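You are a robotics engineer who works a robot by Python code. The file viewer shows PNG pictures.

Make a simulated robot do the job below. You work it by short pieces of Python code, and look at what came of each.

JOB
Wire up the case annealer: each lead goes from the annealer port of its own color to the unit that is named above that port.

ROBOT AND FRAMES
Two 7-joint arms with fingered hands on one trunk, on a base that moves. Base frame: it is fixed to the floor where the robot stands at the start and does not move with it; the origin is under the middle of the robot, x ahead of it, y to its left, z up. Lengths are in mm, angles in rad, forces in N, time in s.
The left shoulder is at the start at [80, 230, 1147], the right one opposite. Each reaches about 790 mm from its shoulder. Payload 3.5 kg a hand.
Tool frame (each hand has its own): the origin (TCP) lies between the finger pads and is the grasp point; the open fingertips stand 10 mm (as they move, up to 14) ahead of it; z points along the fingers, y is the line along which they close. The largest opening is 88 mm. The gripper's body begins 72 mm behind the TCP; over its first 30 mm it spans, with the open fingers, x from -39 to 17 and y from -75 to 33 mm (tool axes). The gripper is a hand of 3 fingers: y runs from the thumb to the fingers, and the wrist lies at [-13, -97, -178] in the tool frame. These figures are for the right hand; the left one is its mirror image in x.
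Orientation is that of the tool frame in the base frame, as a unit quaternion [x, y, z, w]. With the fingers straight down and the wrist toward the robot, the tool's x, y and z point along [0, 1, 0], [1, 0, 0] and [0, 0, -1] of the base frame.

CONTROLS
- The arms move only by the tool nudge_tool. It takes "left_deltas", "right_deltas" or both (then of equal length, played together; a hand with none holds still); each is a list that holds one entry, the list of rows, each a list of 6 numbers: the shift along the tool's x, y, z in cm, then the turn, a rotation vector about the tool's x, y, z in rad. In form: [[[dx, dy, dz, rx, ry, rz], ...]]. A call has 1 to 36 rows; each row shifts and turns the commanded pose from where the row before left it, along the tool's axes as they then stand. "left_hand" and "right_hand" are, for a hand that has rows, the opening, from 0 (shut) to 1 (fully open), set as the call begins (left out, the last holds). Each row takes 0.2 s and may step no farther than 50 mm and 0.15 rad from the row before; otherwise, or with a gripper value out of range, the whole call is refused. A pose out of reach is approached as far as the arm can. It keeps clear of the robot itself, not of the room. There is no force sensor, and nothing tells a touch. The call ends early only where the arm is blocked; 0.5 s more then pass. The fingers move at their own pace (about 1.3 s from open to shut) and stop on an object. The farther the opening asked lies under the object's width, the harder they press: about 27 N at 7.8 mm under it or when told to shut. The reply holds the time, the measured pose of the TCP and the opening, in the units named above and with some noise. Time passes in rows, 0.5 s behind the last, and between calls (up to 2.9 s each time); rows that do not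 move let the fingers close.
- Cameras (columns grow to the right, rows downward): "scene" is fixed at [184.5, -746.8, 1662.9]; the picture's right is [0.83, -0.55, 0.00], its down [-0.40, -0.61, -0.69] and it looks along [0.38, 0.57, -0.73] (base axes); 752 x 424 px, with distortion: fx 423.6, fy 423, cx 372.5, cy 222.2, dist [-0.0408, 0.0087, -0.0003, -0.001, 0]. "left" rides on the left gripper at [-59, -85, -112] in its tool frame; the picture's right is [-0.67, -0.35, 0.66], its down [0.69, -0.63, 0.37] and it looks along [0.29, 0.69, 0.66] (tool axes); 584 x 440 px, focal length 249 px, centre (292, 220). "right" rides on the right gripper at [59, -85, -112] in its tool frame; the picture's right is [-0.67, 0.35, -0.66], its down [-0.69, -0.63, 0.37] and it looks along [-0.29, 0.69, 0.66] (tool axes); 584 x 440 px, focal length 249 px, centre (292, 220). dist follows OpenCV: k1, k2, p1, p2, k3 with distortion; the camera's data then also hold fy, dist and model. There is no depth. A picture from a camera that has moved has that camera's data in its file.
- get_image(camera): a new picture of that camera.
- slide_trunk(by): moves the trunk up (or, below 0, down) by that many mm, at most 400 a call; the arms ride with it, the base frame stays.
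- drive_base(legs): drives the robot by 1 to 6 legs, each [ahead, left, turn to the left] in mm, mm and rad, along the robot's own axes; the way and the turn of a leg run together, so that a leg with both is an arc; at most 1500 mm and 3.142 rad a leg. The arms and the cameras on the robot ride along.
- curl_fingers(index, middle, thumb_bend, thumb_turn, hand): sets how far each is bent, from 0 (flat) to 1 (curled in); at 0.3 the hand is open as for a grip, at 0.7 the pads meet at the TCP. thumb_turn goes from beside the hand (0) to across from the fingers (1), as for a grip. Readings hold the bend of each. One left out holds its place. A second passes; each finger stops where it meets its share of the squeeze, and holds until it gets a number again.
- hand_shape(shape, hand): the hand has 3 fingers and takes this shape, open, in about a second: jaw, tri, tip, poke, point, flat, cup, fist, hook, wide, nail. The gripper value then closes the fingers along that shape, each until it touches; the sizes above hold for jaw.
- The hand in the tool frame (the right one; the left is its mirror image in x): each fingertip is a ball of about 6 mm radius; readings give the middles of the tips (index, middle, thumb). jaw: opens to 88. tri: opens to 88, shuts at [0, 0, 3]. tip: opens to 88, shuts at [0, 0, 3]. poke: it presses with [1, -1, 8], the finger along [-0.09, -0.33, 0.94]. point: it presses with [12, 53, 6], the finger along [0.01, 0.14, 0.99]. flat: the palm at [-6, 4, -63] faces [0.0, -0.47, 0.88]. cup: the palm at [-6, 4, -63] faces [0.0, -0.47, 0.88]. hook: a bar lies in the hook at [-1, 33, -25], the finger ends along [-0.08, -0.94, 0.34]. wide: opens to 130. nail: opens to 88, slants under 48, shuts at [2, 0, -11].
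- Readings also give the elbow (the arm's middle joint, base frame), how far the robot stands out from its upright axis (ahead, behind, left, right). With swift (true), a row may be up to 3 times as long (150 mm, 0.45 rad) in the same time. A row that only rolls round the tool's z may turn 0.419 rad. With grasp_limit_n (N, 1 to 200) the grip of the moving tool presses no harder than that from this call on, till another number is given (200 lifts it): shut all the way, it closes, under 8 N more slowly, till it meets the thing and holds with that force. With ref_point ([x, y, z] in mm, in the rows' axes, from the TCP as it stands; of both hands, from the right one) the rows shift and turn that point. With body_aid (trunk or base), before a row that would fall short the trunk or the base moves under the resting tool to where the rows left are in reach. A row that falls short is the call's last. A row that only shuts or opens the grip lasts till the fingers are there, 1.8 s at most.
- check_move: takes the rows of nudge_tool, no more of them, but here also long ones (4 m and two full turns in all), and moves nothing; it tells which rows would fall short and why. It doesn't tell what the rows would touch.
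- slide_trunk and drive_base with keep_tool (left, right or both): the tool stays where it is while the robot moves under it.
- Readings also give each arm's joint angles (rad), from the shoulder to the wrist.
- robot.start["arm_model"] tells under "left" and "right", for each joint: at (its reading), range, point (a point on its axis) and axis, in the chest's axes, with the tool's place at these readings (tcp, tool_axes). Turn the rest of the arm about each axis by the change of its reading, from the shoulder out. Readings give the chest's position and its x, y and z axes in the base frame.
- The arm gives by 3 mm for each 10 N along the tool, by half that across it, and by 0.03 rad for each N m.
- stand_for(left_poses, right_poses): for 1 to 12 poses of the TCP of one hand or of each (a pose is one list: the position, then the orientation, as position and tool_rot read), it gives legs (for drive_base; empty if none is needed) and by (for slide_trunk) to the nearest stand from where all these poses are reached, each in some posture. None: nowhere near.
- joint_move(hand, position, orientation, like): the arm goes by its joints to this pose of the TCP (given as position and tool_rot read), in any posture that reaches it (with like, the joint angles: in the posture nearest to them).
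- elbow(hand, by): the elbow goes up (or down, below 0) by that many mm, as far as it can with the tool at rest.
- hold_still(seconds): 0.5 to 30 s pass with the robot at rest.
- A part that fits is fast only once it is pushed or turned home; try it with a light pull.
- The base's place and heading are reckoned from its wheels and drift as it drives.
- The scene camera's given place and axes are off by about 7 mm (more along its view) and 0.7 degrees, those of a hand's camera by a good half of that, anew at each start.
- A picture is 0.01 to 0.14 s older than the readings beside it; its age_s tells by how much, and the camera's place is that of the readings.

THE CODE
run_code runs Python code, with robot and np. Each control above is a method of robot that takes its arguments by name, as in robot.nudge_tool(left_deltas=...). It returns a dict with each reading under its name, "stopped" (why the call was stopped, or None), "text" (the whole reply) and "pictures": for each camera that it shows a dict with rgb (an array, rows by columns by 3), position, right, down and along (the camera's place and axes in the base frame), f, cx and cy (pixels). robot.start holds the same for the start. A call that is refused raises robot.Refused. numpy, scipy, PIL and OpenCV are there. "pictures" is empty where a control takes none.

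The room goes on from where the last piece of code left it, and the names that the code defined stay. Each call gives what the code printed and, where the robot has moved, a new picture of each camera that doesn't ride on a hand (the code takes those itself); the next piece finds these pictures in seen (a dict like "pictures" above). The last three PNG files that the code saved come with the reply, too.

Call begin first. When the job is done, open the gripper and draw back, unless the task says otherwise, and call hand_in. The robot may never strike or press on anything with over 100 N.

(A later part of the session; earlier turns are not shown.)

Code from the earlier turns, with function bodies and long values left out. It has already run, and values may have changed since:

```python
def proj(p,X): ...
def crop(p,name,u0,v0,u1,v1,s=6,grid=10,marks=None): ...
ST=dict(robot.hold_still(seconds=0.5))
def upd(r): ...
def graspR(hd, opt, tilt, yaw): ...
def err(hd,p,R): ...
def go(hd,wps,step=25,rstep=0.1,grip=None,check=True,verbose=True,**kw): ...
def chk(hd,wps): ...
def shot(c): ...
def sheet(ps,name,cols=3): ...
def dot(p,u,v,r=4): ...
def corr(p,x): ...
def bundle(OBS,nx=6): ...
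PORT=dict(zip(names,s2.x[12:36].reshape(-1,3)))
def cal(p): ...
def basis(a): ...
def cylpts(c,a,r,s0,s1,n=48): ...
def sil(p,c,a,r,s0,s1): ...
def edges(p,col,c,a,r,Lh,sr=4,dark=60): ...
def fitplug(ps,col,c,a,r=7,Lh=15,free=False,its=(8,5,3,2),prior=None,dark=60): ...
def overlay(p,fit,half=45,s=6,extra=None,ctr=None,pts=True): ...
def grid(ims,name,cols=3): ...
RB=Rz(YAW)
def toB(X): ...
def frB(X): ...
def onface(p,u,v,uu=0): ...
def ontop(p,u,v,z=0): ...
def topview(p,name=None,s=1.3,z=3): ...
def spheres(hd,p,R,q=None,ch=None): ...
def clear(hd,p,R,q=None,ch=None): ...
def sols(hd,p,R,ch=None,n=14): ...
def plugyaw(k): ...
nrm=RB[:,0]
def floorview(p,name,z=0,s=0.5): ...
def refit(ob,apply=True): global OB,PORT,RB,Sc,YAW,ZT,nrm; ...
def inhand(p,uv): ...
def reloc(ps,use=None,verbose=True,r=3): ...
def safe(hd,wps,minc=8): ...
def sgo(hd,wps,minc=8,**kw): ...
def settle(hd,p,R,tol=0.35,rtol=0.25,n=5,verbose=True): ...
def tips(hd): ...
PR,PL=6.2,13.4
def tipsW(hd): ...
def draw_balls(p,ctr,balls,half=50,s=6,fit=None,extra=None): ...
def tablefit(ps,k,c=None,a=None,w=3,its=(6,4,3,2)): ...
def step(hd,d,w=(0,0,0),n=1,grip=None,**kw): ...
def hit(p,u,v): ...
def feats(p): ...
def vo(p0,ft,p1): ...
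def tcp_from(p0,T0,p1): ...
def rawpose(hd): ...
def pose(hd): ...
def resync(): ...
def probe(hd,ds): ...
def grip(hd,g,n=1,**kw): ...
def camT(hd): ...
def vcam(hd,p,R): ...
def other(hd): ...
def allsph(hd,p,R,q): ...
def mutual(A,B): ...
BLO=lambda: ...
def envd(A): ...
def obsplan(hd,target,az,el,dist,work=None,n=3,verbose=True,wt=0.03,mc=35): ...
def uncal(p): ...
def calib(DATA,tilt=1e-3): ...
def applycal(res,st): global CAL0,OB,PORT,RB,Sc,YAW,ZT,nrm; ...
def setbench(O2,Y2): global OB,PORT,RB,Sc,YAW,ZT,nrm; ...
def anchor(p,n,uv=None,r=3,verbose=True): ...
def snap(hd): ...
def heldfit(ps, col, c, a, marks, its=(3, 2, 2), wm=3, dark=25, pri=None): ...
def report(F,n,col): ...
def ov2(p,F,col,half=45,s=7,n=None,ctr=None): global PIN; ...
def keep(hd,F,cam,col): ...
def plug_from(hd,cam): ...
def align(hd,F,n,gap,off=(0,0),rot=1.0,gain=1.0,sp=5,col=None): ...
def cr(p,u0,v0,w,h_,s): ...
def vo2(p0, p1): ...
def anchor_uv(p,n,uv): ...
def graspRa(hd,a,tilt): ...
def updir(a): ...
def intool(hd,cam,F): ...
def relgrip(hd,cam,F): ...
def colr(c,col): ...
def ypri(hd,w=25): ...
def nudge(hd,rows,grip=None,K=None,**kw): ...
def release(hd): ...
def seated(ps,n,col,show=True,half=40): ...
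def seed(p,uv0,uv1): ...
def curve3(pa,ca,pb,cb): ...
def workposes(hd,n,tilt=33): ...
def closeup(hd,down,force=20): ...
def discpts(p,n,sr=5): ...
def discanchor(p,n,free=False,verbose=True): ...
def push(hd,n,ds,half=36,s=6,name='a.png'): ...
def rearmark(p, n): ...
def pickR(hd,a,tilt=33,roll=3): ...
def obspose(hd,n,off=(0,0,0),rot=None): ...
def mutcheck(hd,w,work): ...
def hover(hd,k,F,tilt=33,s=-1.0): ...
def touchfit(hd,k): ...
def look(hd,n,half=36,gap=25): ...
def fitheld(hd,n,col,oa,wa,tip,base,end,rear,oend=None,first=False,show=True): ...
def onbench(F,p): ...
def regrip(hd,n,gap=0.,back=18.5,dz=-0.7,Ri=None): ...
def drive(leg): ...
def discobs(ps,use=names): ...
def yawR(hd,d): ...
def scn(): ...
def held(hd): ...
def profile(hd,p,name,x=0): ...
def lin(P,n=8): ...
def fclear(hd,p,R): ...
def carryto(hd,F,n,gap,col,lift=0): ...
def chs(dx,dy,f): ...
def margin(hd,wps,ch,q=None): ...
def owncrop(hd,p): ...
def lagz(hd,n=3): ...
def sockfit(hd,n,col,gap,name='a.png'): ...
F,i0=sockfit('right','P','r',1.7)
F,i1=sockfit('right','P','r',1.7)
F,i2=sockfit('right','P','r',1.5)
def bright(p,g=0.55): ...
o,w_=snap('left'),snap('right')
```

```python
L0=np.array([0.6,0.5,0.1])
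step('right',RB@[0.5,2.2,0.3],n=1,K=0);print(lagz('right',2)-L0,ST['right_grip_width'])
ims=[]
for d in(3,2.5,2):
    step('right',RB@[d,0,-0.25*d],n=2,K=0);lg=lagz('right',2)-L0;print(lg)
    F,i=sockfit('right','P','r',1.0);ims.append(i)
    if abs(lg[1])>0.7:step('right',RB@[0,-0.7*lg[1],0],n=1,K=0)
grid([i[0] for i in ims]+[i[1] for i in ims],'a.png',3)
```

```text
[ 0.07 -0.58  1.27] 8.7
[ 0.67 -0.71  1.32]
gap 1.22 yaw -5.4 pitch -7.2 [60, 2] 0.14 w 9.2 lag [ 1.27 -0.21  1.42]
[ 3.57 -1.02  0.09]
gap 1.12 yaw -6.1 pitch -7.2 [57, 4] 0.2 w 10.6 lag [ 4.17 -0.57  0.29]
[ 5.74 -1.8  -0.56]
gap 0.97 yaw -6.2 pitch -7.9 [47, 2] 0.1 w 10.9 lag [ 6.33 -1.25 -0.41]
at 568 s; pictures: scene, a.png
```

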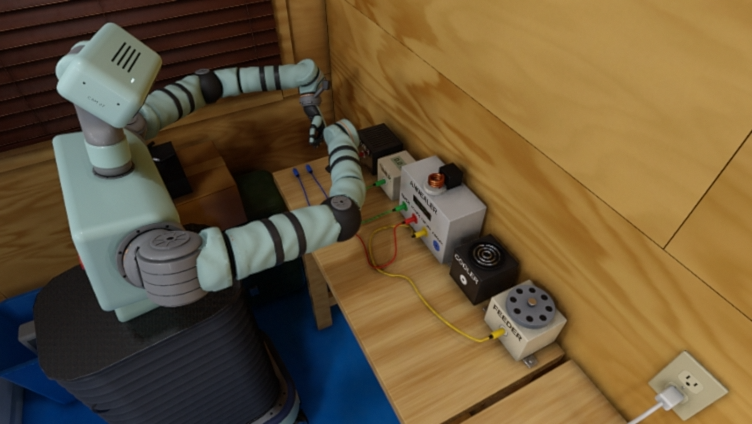

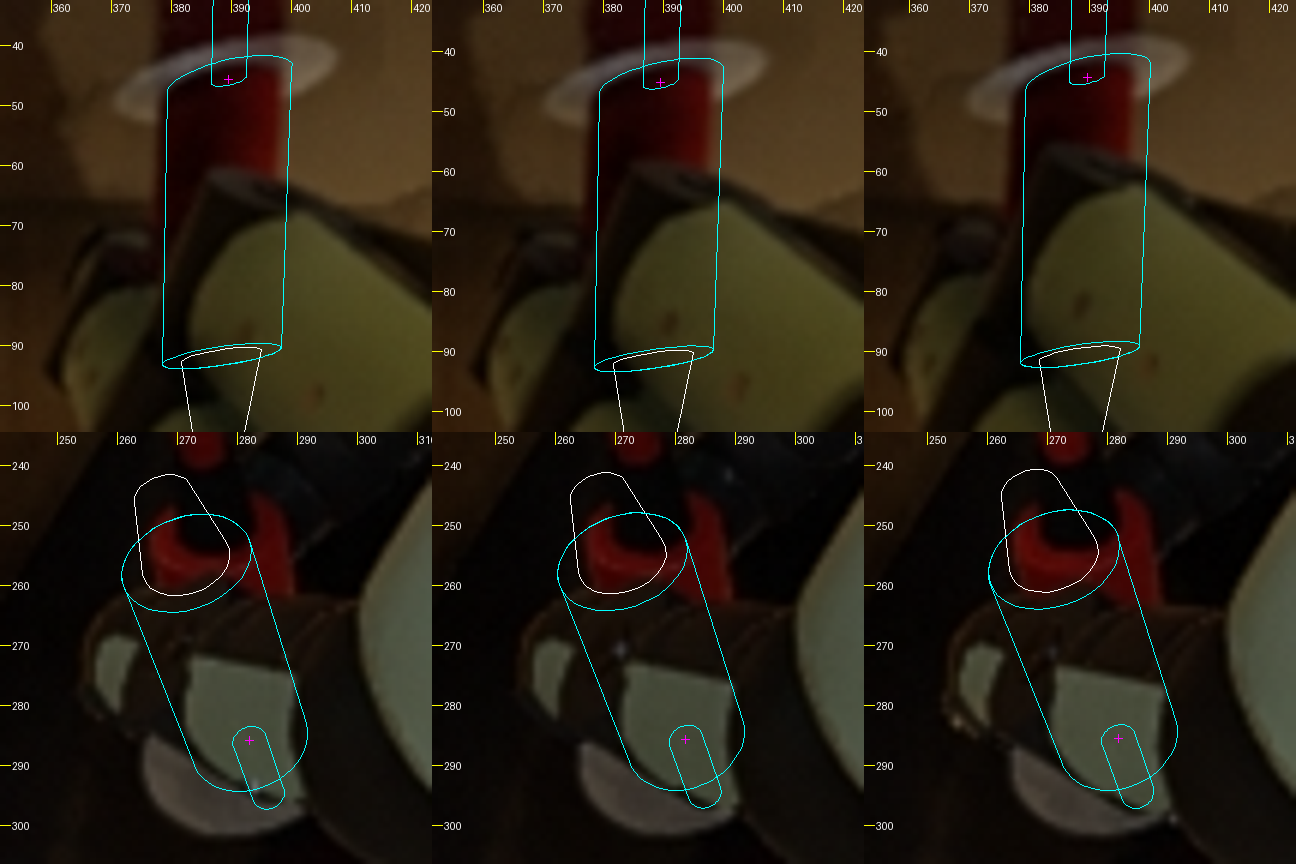

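```python
def sockview(hd,n,anch=True):
    o2,w2=discanchor(snap(other(hd)),n,verbose=False),snap(hd)
    w3=discanchor(w2,n,verbose=False) if anch else w2
    F0=dict(c=PORT[n]-PL*nrm,a=nrm,r=PR,Lh=PL)
    print('own anchor shift',(w3['position']-w2['position'])@RB,'w',ST[hd+'_grip_width'],'lag',(pose(hd)[0]-rawpose(hd)[0])@RB)
    return [ov2(bright(x),F0,'r',36,6,n,F0['c']) for x in(o2,w3)]
ims=[]
for d in([-1.5,-1.3,-1.3],[0,-1.0,-1.2]):
    step('right',RB@d,n=2,K=0);ims.append(sockview('right','P'));sockfit('right','P','r',0.7)
grid([i[0] for i in ims]+[i[1] for i in ims],'a.png',2)
w_=snap('right');X=PORT['P']-2*PL*nrm
print([ (proj(w_,X+RB[:,i])-proj(w_,X)).round(2) for i in range(3)]);o=snap('left');print([ (proj(o,X+RB[:,i])-proj(o,X)).round(2) for i in range(3)])
```

```text
own anchor shift [-0.55  0.58 -0.33] w 10.7 lag [ 3.81 -1.11 -0.81]
gap 0.69 yaw -4.5 pitch -4.3 [47, 2] 0.16 w 10.7 lag [ 3.81 -1.11 -0.81]
own anchor shift [-0.4  -0.21 -1.11] w 10.7 lag [ 4.23 -1.45 -0.61]
gap 0.55 yaw -2.8 pitch -2.7 [48, 1] 0.15 w 10.7 lag [ 4.23 -1.45 -0.61]
[array([0.44, 1.26]), array([ 0.68, -1.32]), array([1.64, 0.19])]
[array([ 0.04, -1.63]), array([-1.23,  0.02]), array([ 1.01, -0.33])]
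at 569 s; pictures: scene, a.png
```

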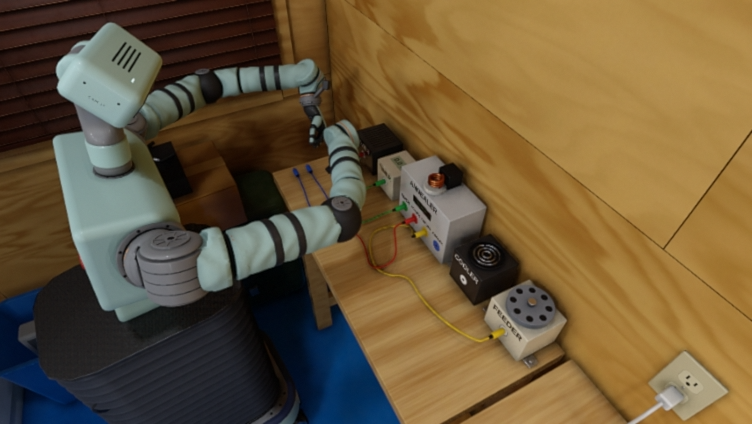

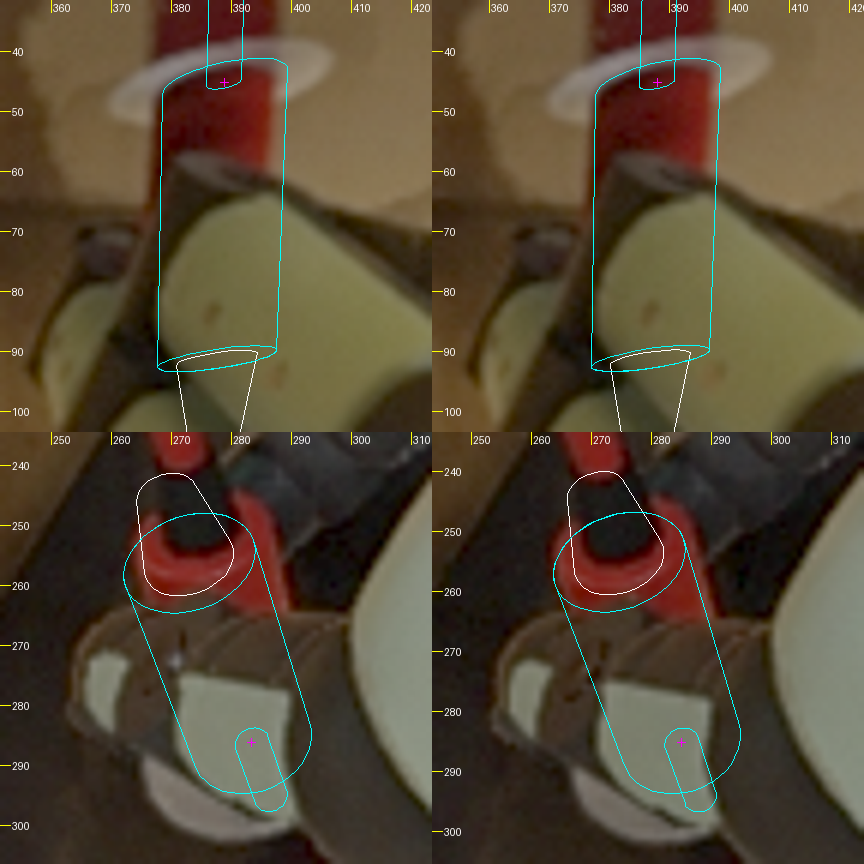

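```python
ims=[]
for d in([0,-1.5,0],[2,-0.2,-0.3],[2,0,-0.3]):
    step('right',RB@d,n=2,K=0);ims.append(sockview('right','P'));sockfit('right','P','r',0.3)
grid([i[0] for i in ims]+[i[1] for i in ims],'a.png',3)
```

```text
own anchor shift [-0.78 -1.37 -3.52] w 10.6 lag [ 3.88 -0.78 -1.31]
gap -0.47 yaw 4.5 pitch 2.1 [54, 2] 0.16 w 10.6 lag [ 3.88 -0.78 -1.31]
own anchor shift [-1.17 -0.8  -3.49] w 10.2 lag [ 5.56 -0.81 -1.61]
gap -0.38 yaw 4.4 pitch 2.6 [53, 2] 0.11 w 10.2 lag [ 5.56 -0.81 -1.61]
disc: too few 0
own anchor shift [ 0.88 -1.9  -1.1 ] w 9.2 lag [1.74 0.83 4.09]
disc: too few 0
gap -1.35 yaw -1.3 pitch -5.3 [21, 7] 0.07 w 9.2 lag [1.74 0.83 4.09]
at 571 s; pictures: scene, a.png
```

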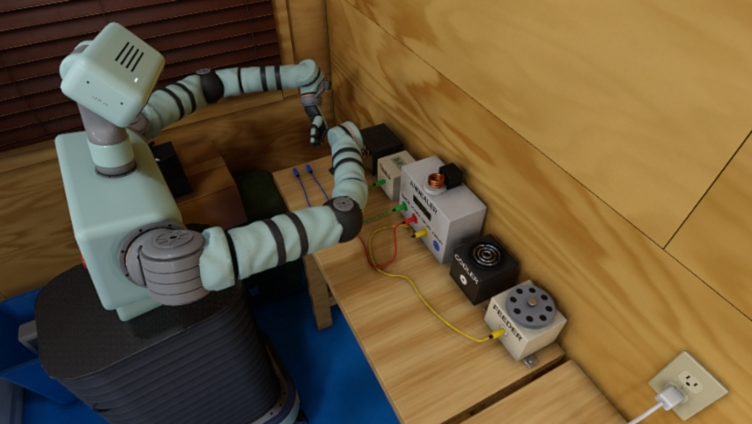

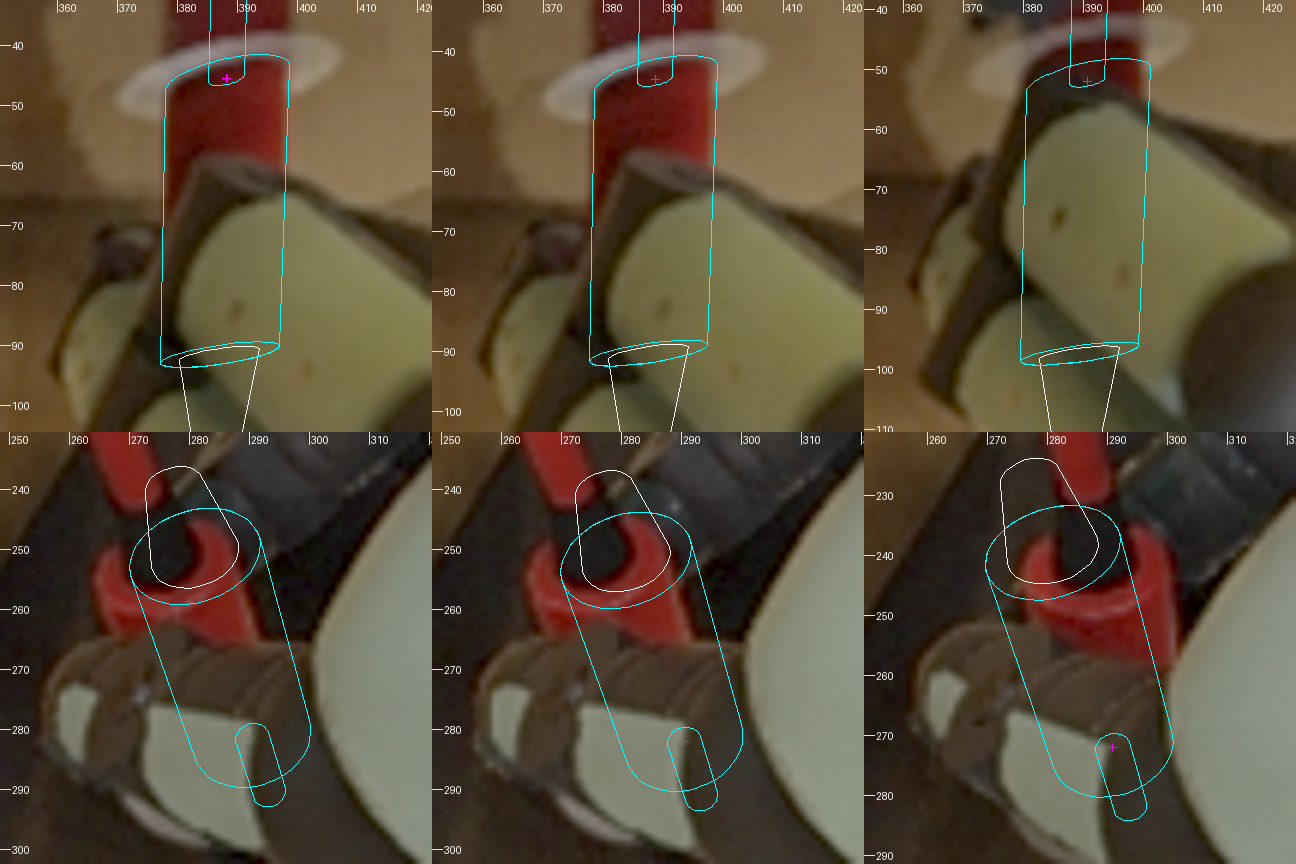

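```python
step('right',RB@[-1,0,-2.5],n=1,K=0);grip('right',30/88,n=3);step('right',RB@[-8,0,28],n=4,K=0.8);step('right',RB@[-25,0,25],n=3,K=0.8)
o2,w2=discanchor(snap('left'),'P'),discanchor(snap('right'),'P');print(rearmark(o2,'P'))
grid(seated([o2,w2],'P','r'),'a.png',2);F,i=sockfit('right','P','r',0.3)
```

```text
width 28.5 tips [[0.1, 20.7, 3.8], [-6.5, -3.5, -39.8], [-0.7, -22.4, 3.5]]
disc left P 66 res 0.16 shift [-1.7 -1.6  0.7] hole px [389.03  46.61] r 11.4
disc right P 70 res 0.19 shift [-1.55  1.42 -0.97] hole px [234.31 294.45] r 11.4
28.250000000000117
gap 1.041307630078989 off [0.16 1.17] [ 1.   -0.   -0.05] [125, 39]
gap 1.13 yaw -1.1 pitch -4.1 [126, 41] 0.12 w 28.5 lag [ 0.36 -0.11 -0.06]
at 576 s; pictures: scene, a.png
```

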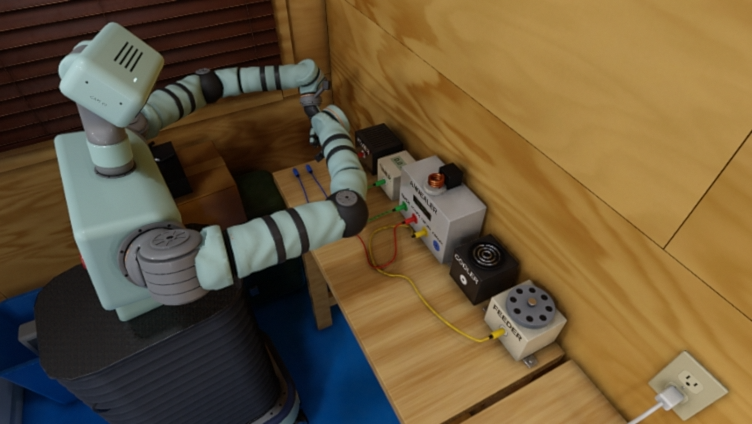

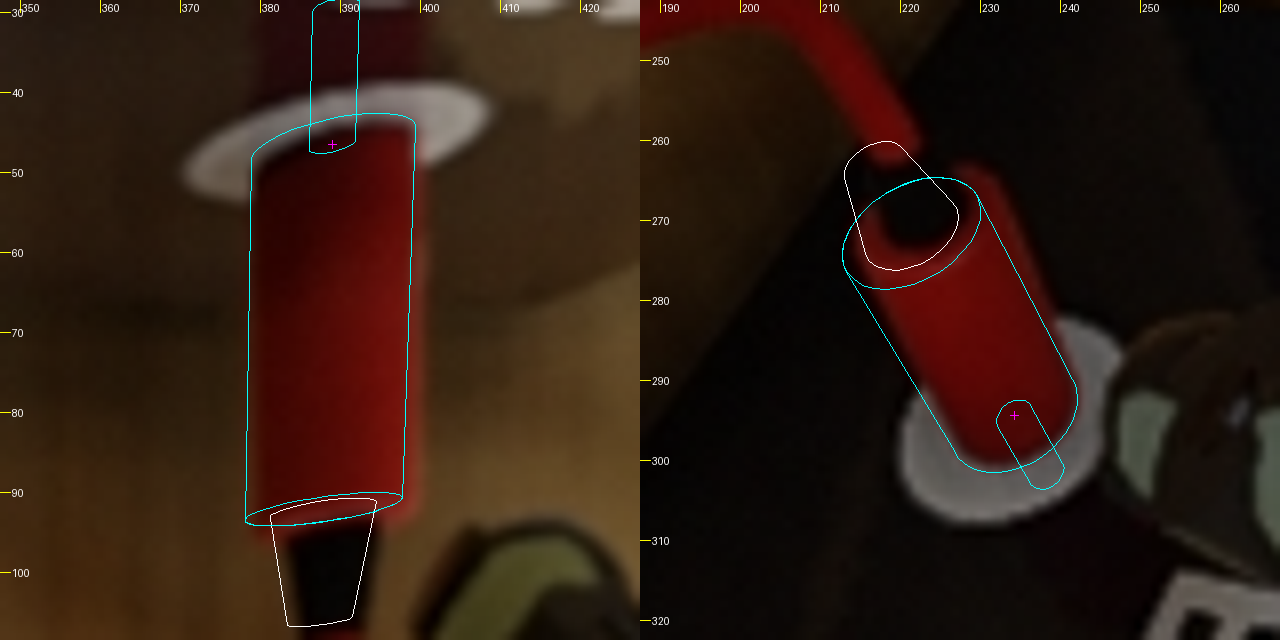

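```python
def shoulder(hd,n,F,op=7.0,backoff=2.0,name='a.png'):
    Ri=pickR(hd,nrm,roll=2);rear=F['c']-PL*F['a'];tp=rear-(5.0+backoff)*nrm-Ri@np.array([0,0,3.0])
    sgo(hd,[(tp+[0,0,25],Ri),(tp+[0,0,5],Ri)],step=8,grip=20/88);go(hd,(tp,Ri))
    grip(hd,op/88,n=3,grasp_limit_n=30)
    o,w=discanchor(snap(other(hd)),n),snap(hd);print('tips rel rear',(tipsW(hd)[[0,2]]-rear)@RB)
    grid([draw_balls(bright(x),rear,tipsW(hd)[[0,2]],45,7,F) for x in(o,w)],name,2)
shoulder('right','P',F)
```

```text
right at [673.95 109.08 910.41] err [-0.06 -0.05  0.13] [-0.01 -0.02 -0.04] q [1.538, 0.452, -1.197, 1.374, 1.236, -0.913, -0.023]
   clear (np.float64(36.2), 'mid', 'P') elbow [-224.  -55.  206.]
right at [673.98 108.84 905.14] err [-0.09  0.19  0.4 ] [-0.05  0.02 -0.01] q [1.531, 0.449, -1.199, 1.37, 1.225, -0.906, -0.024]
width 8.3 tips [[0.8, 10.3, 3.1], [-6.5, -3.5, -39.8], [0.4, -10.0, 2.2]]
disc left P 66 res 0.21 shift [-1.68 -1.61  0.72] hole px [388.88  46.67] r 11.4
tips rel rear [[ -7.5   10.14  -0.55]
 [ -7.65 -10.18  -0.31]]
at 580 s; pictures: scene, a.png
```

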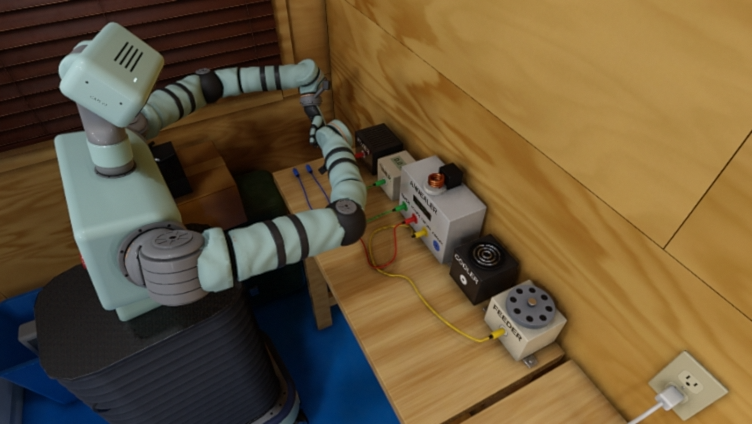

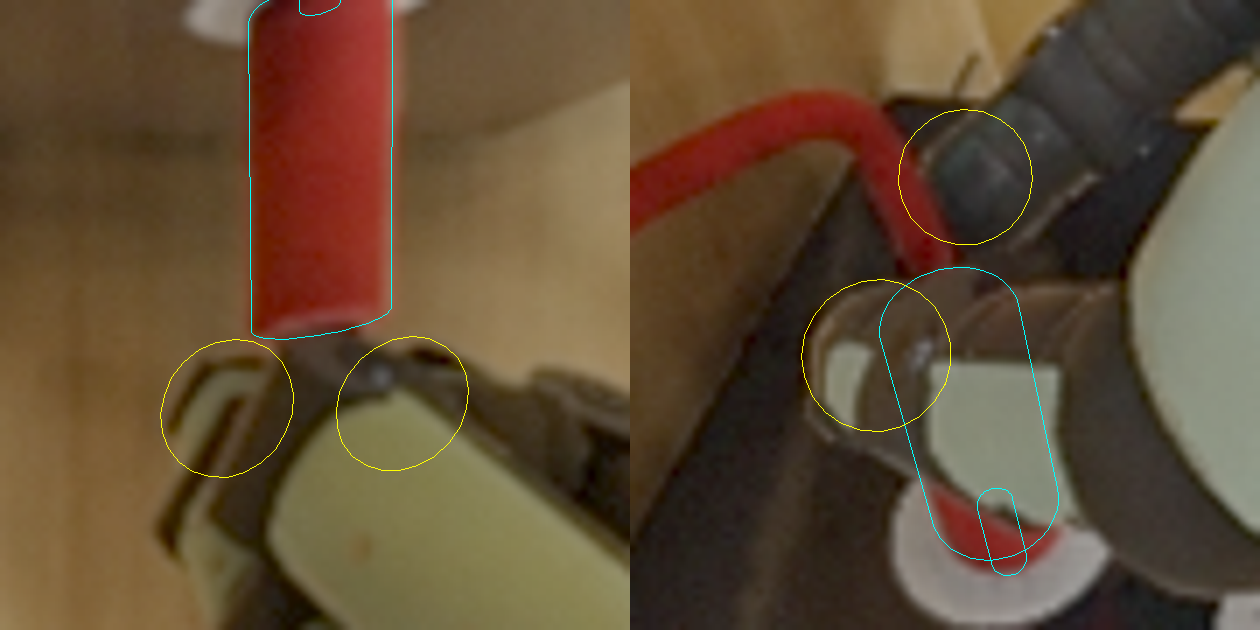

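```python
grip('right',3.5/88,n=3)
def obsview(hd,n,col='r',half=40,s=6):
    o=discanchor(snap(other(hd)),n,verbose=False);F0=dict(c=PORT[n]-PL*nrm,a=nrm,r=PR,Lh=PL)
    print('rearmark',round(rearmark(o,n),2),'w',ST[hd+'_grip_width'],'lag',(pose(hd)[0]-rawpose(hd)[0])@RB)
    u0=235 if hd=='right' else 269
    return ov2(bright(o),F0,col,half,s,n,F0['c']-4*nrm),cr(bright(snap(hd)),u0,225,2*half,2*half,s)
ims=[]
for d in([3,0,0],[3,-0.3,-1.5],[2.5,0,-1.2]):
    step('right',RB@d,n=2,K=0);ims.append(obsview('right','P'))
grid([i[0] for i in ims]+[i[1] for i in ims],'a.png',3)
```

```text
width 4.7 tips [[0.8, 6.2, 3.1], [-8.2, -2.0, -45.3], [-1.5, -6.7, 2.3]]
rearmark 27.55 w 4.5 lag [ 0.06 -0.   -1.16]
rearmark 22.7 w 0.2 lag [ 1.77 -0.45 -2.06]
rearmark 24.0 w 4.2 lag [ 2.71 -0.02 -2.86]
at 583 s; pictures: scene, a.png
```

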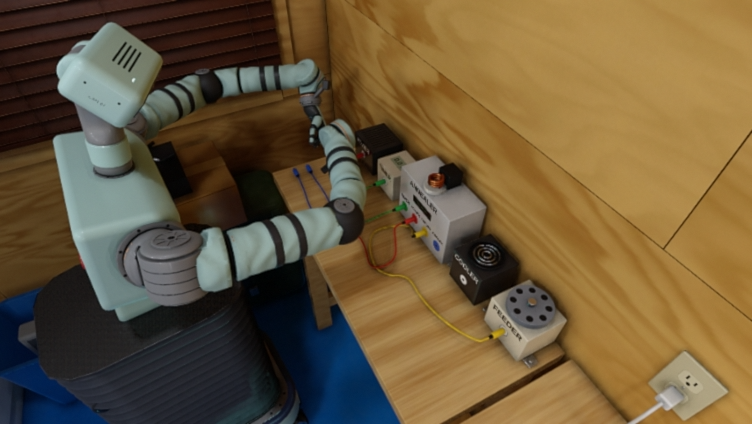

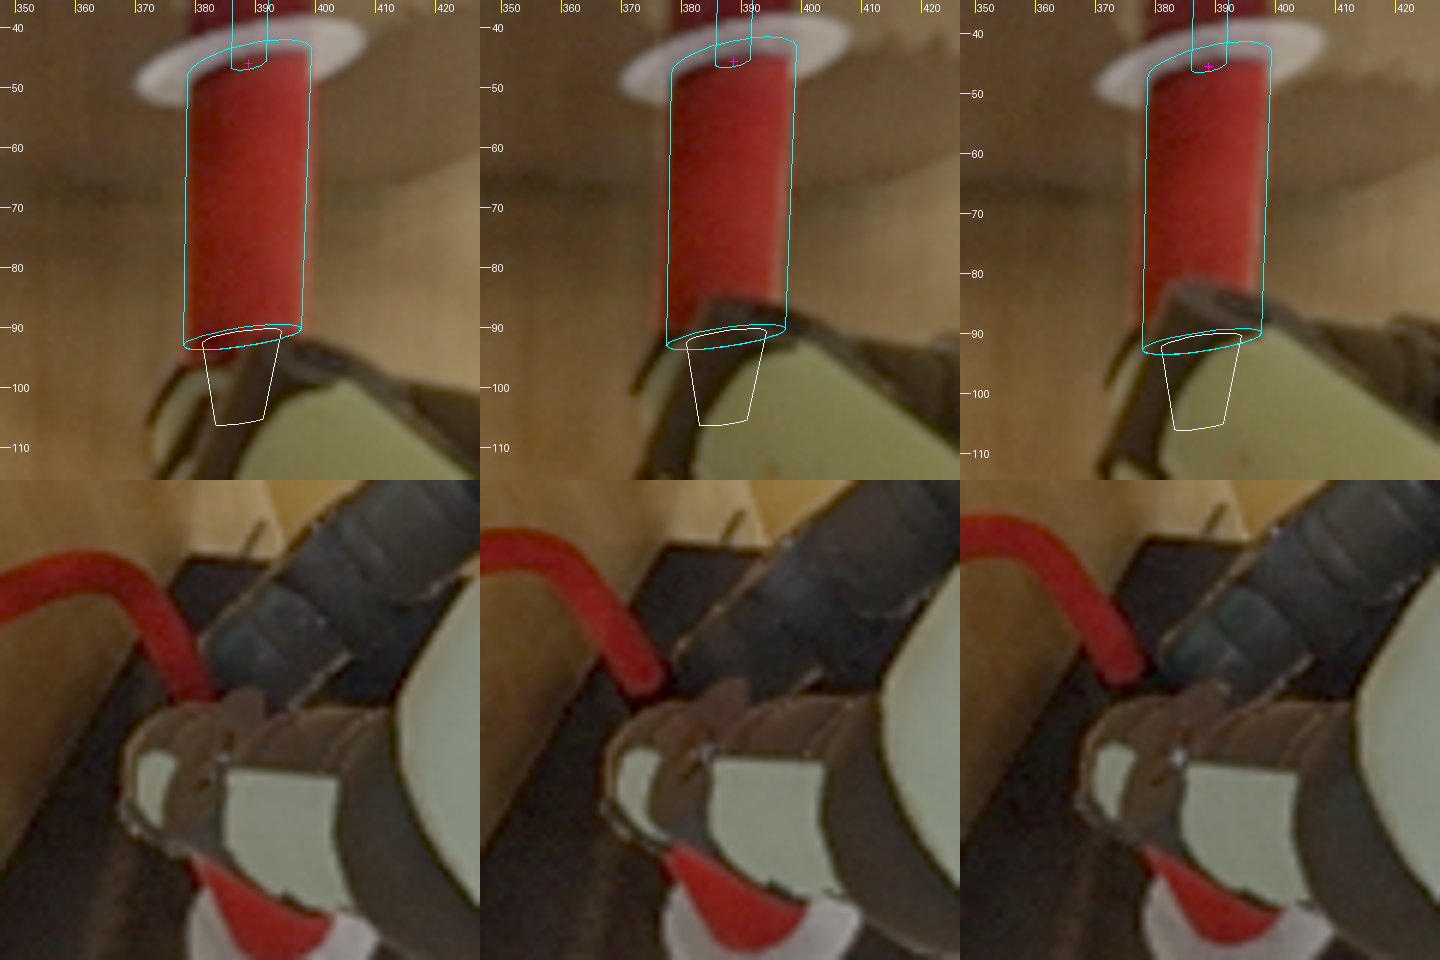

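```python
step('right',RB@[-6,0,2],n=2,K=0);grip('right',22/88,n=3);step('right',RB@[-5,0,25],n=3,K=0.8);step('right',RB@[-10,0,20],n=3,K=0.8)
o2,w2=discanchor(snap('left'),'P'),discanchor(snap('right'),'P');print(rearmark(o2,'P'))
grid(seated([o2,w2],'P','r'),'a.png',2);F,i=sockfit('right','P','r',0.8)
```

```text
width 21.3 tips [[0.1, 17.2, 4.0], [-7.4, -3.4, -40.6], [0.0, -17.4, 2.2]]
disc left P 68 res 0.16 shift [-2.05 -1.32  0.35] hole px [389.15  46.72] r 11.4
disc right P 70 res 0.03 shift [-0.46  0.57 -0.2 ] hole px [234.28 298.93] r 11.4
29.15000000000013
gap 1.1873526357962663 off [-0.04 -0.75] [ 1.   -0.02  0.03] [119, 37]
gap 1.11 yaw -0.2 pitch 2.9 [126, 38] 0.18 w 21.3 lag [-0.06 -0.22 -0.03]
at 588 s; pictures: scene, a.png
```

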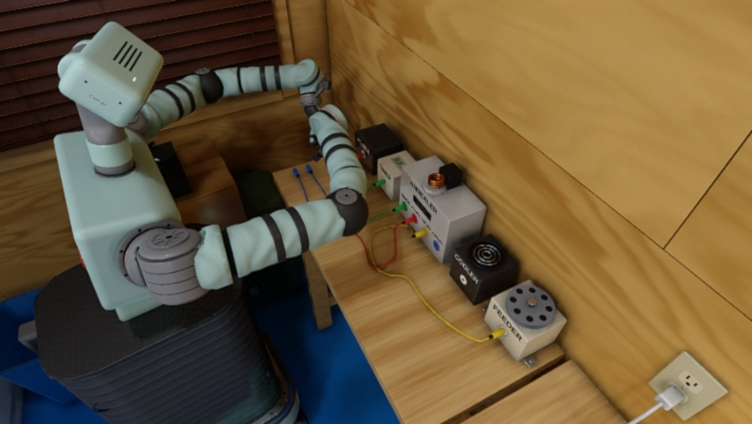

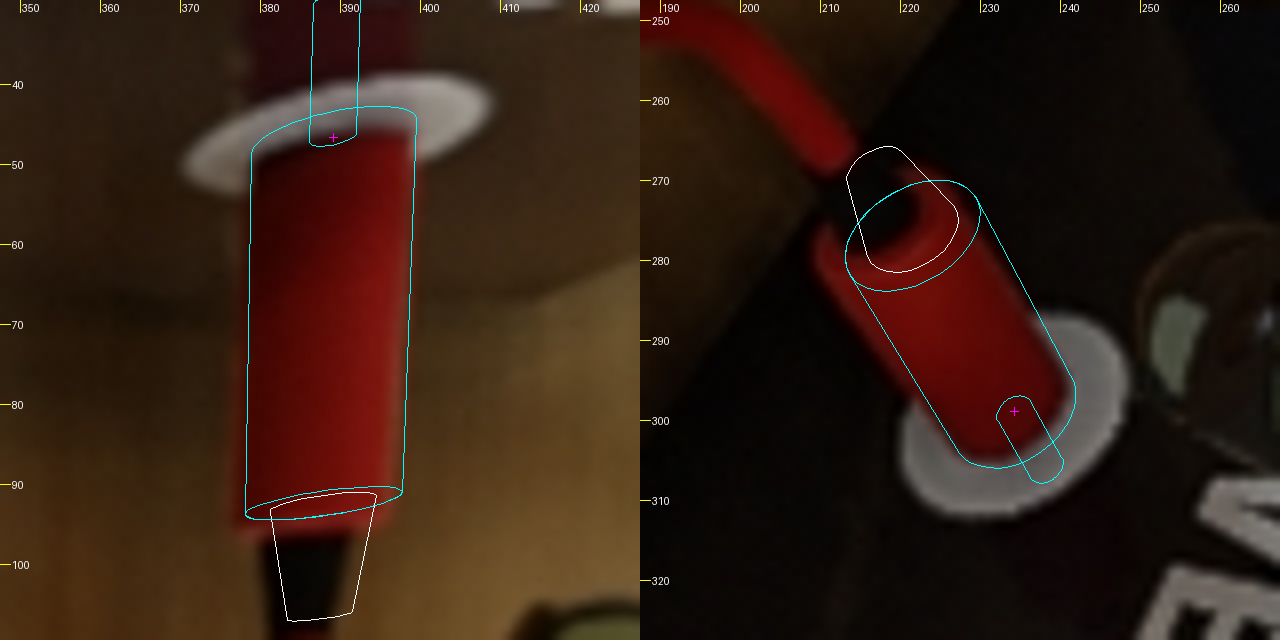

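```python
def shoulder(hd,n,F,op=4.0,backoff=1.5,dz=-1.3,name='a.png'):
    Ri=pickR(hd,nrm,roll=2);rear=F['c']-PL*F['a'];tp=rear-(5.0+backoff)*nrm-Ri@np.array([0,0,3.0])+[0,0,dz]
    sgo(hd,[(tp+[0,0,25],Ri),(tp+[0,0,5],Ri)],step=8,grip=20/88);go(hd,(tp,Ri))
    i0=snap(hd)
    grip(hd,op/88,n=3,grasp_limit_n=30)
    o,w=discanchor(snap(other(hd)),n),snap(hd);print('tips rel rear',(tipsW(hd)[[0,2]]-rear)@RB)
    grid([draw_balls(bright(x),rear,tipsW(hd)[[0,2]],36,6,F) for x in(o,i0,w)],name,3)
shoulder('right','P',F)
```

```text
right at [674.08 108.05 904.95] err [0.21 0.24 0.32] [-0.02 -0.05 -0.01] q [1.532, 0.449, -1.213, 1.367, 1.229, -0.894, -0.026]
   clear (np.float64(35.8), 'mid', 'P') elbow [-224.  -56.  209.]
right at [674.2  108.47 900.64] err [ 0.09 -0.18 -0.37] [-0.03 -0.05  0.03] q [1.527, 0.445, -1.215, 1.361, 1.222, -0.888, -0.028]
width 4.6 tips [[2.1, 5.9, 3.3], [-7.5, -2.6, -44.7], [0.1, -8.4, 1.7]]
disc left P 62 res 0.23 shift [-2.08 -1.25  0.28] hole px [389.09  46.76] r 11.4
tips rel rear [[-8.21  6.12 -2.12]
 [-7.41 -8.26 -0.19]]
at 592 s; pictures: scene, a.png
```

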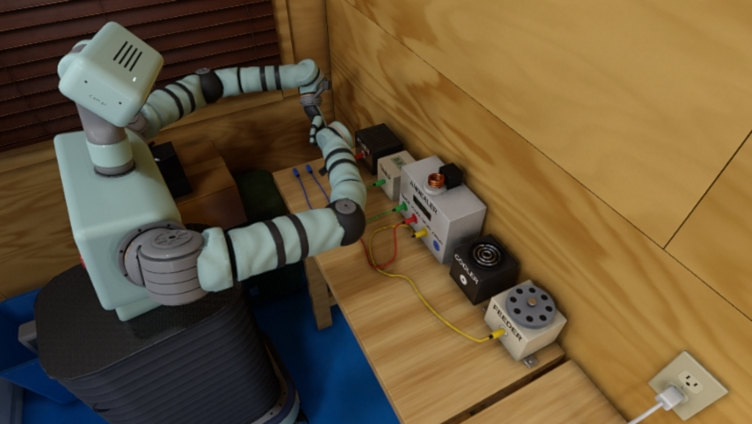

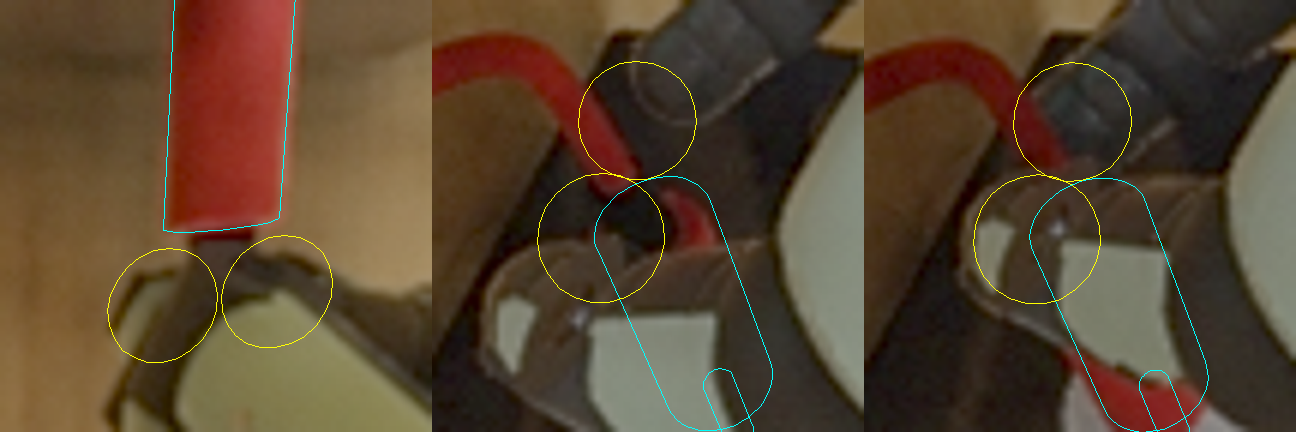

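```python
ims=[]
for d in([4,0,0.3],[3,0,0.3],[2.5,0,0]):
    step('right',RB@d,n=2,K=0);ims.append(obsview('right','P'))
grid([i[0] for i in ims]+[i[1] for i in ims],'a.png',3)
```

```text
rearmark 27.1 w 6.3 lag [2.46 0.3  0.54]
rearmark 24.95 w 2.8 lag [ 2.34 -0.57  1.04]
rearmark 22.8 w 3.5 lag [ 3.53 -1.42  0.44]
at 594 s; pictures: scene, a.png
```

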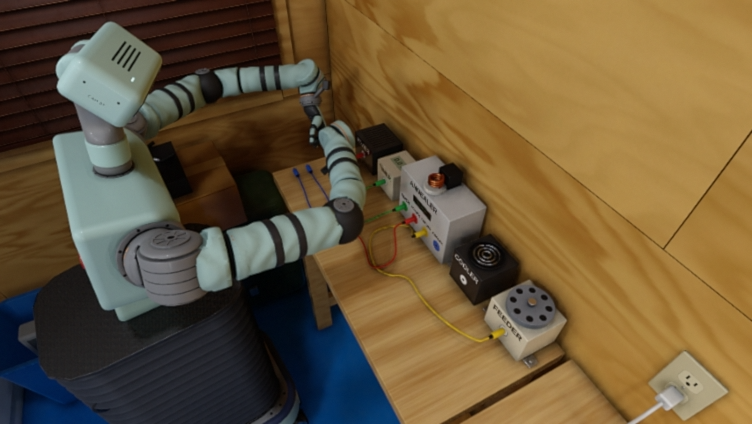

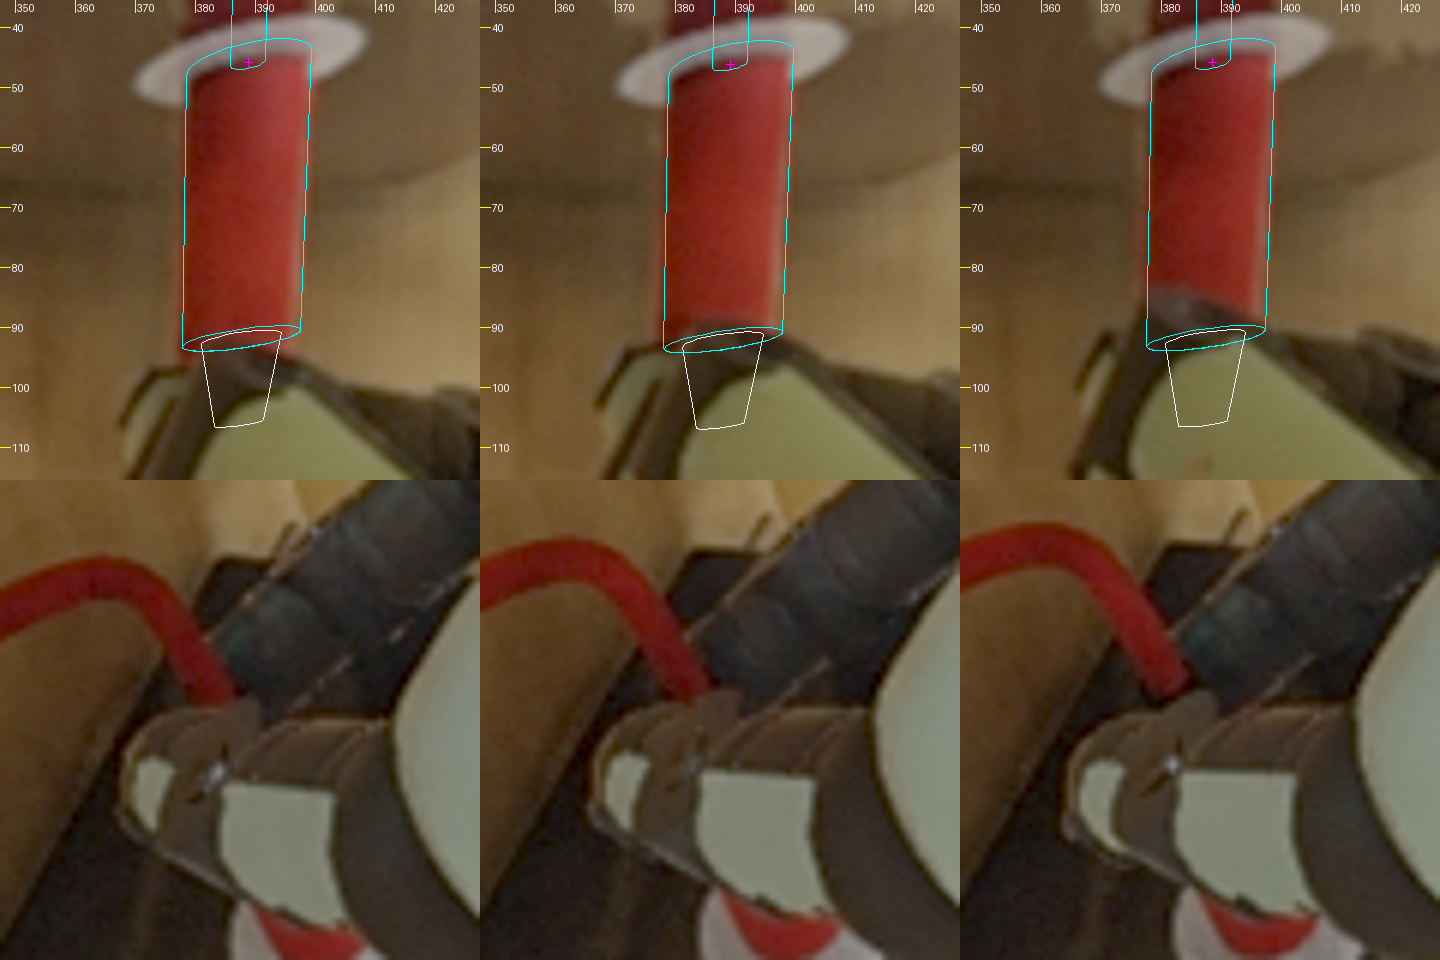

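```python
ims=[]
grip('right',0.0,grasp_limit_n=15);upd(robot.hold_still(seconds=0.5));ims.append(obsview('right','P'))
for d in([1,0,1.3],[2,0,0]):
    step('right',RB@d,n=2,K=0);ims.append(obsview('right','P'))
grid([i[0] for i in ims]+[i[1] for i in ims],'a.png',3)
```

```text
width 2.3 tips [[1.5, 4.7, 2.5], [-7.1, -3.6, -45.8], [2.0, -8.1, 1.9]]
rearmark 22.65 w 2.3 lag [ 3.01 -1.28  0.64]
rearmark 23.45 w 2.3 lag [ 4.05 -0.77  0.74]
rearmark 22.95 w 2.3 lag [ 5.58 -1.03  0.74]
at 597 s; pictures: scene, a.png
```

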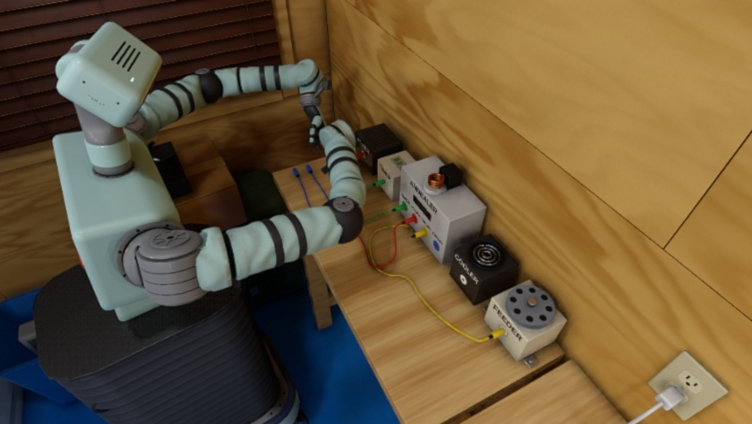

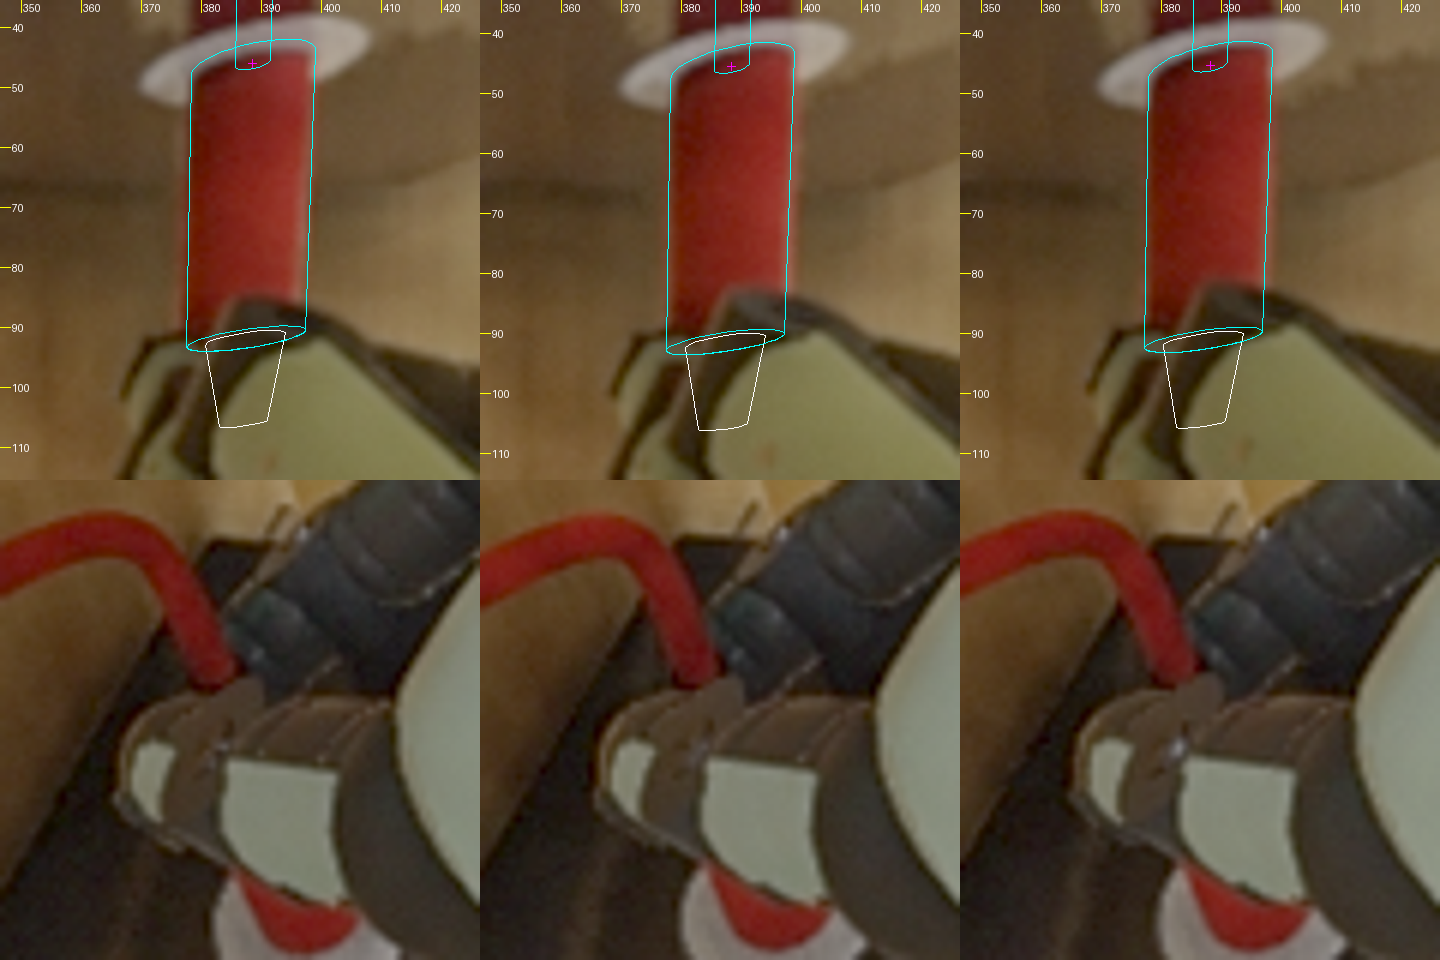

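```python
ims=[]
step('right',RB@[2.5,0,0],n=2,K=0);ims.append(obsview('right','P'))
step('right',RB@[-6,0,0],n=2,K=0);ims.append(obsview('right','P'))
grip('right',22/88,n=3);step('right',RB@[-6,0,0],n=1,K=0);ims.append(obsview('right','P'))
grid([i[0] for i in ims]+[i[1] for i in ims],'b.png',3)
step('right',RB@[-5,0,25],n=3,K=0.8);step('right',RB@[-10,0,20],n=3,K=0.8)
o2,w2=discanchor(snap('left'),'P'),discanchor(snap('right'),'P');print(rearmark(o2,'P'))
grid(seated([o2,w2],'P','r'),'a.png',2);F,i=sockfit('right','P','r',0.5)
```

```text
rearmark 22.55 w 2.3 lag [ 7.64 -2.49 -0.66]
rearmark 22.35 w 2.5 lag [ 1.21 -1.33  0.94]
width 24.6 tips [[0.0, 16.6, 2.9], [-7.3, -3.4, -39.9], [0.0, -18.2, 1.7]]
rearmark 26.55 w 24.6 lag [ 0.12  0.54 -0.26]
disc left P 68 res 0.23 shift [-1.66 -1.02  0.24] hole px [389.27  46.67] r 11.4
disc right P 65 res 0.21 shift [-0.64 -0.28 -1.13] hole px [238.01 298.95] r 11.4
27.600000000000108
gap 0.4110739591201257 off [-0.19  0.08] [ 1.  0. -0.] [126, 39]
gap 0.36 yaw 0.6 pitch 0.1 [127, 40] 0.11 w 24.6 lag [-0.13 -0.07 -0.11]
at 602 s; pictures: scene, b.png, a.png
```

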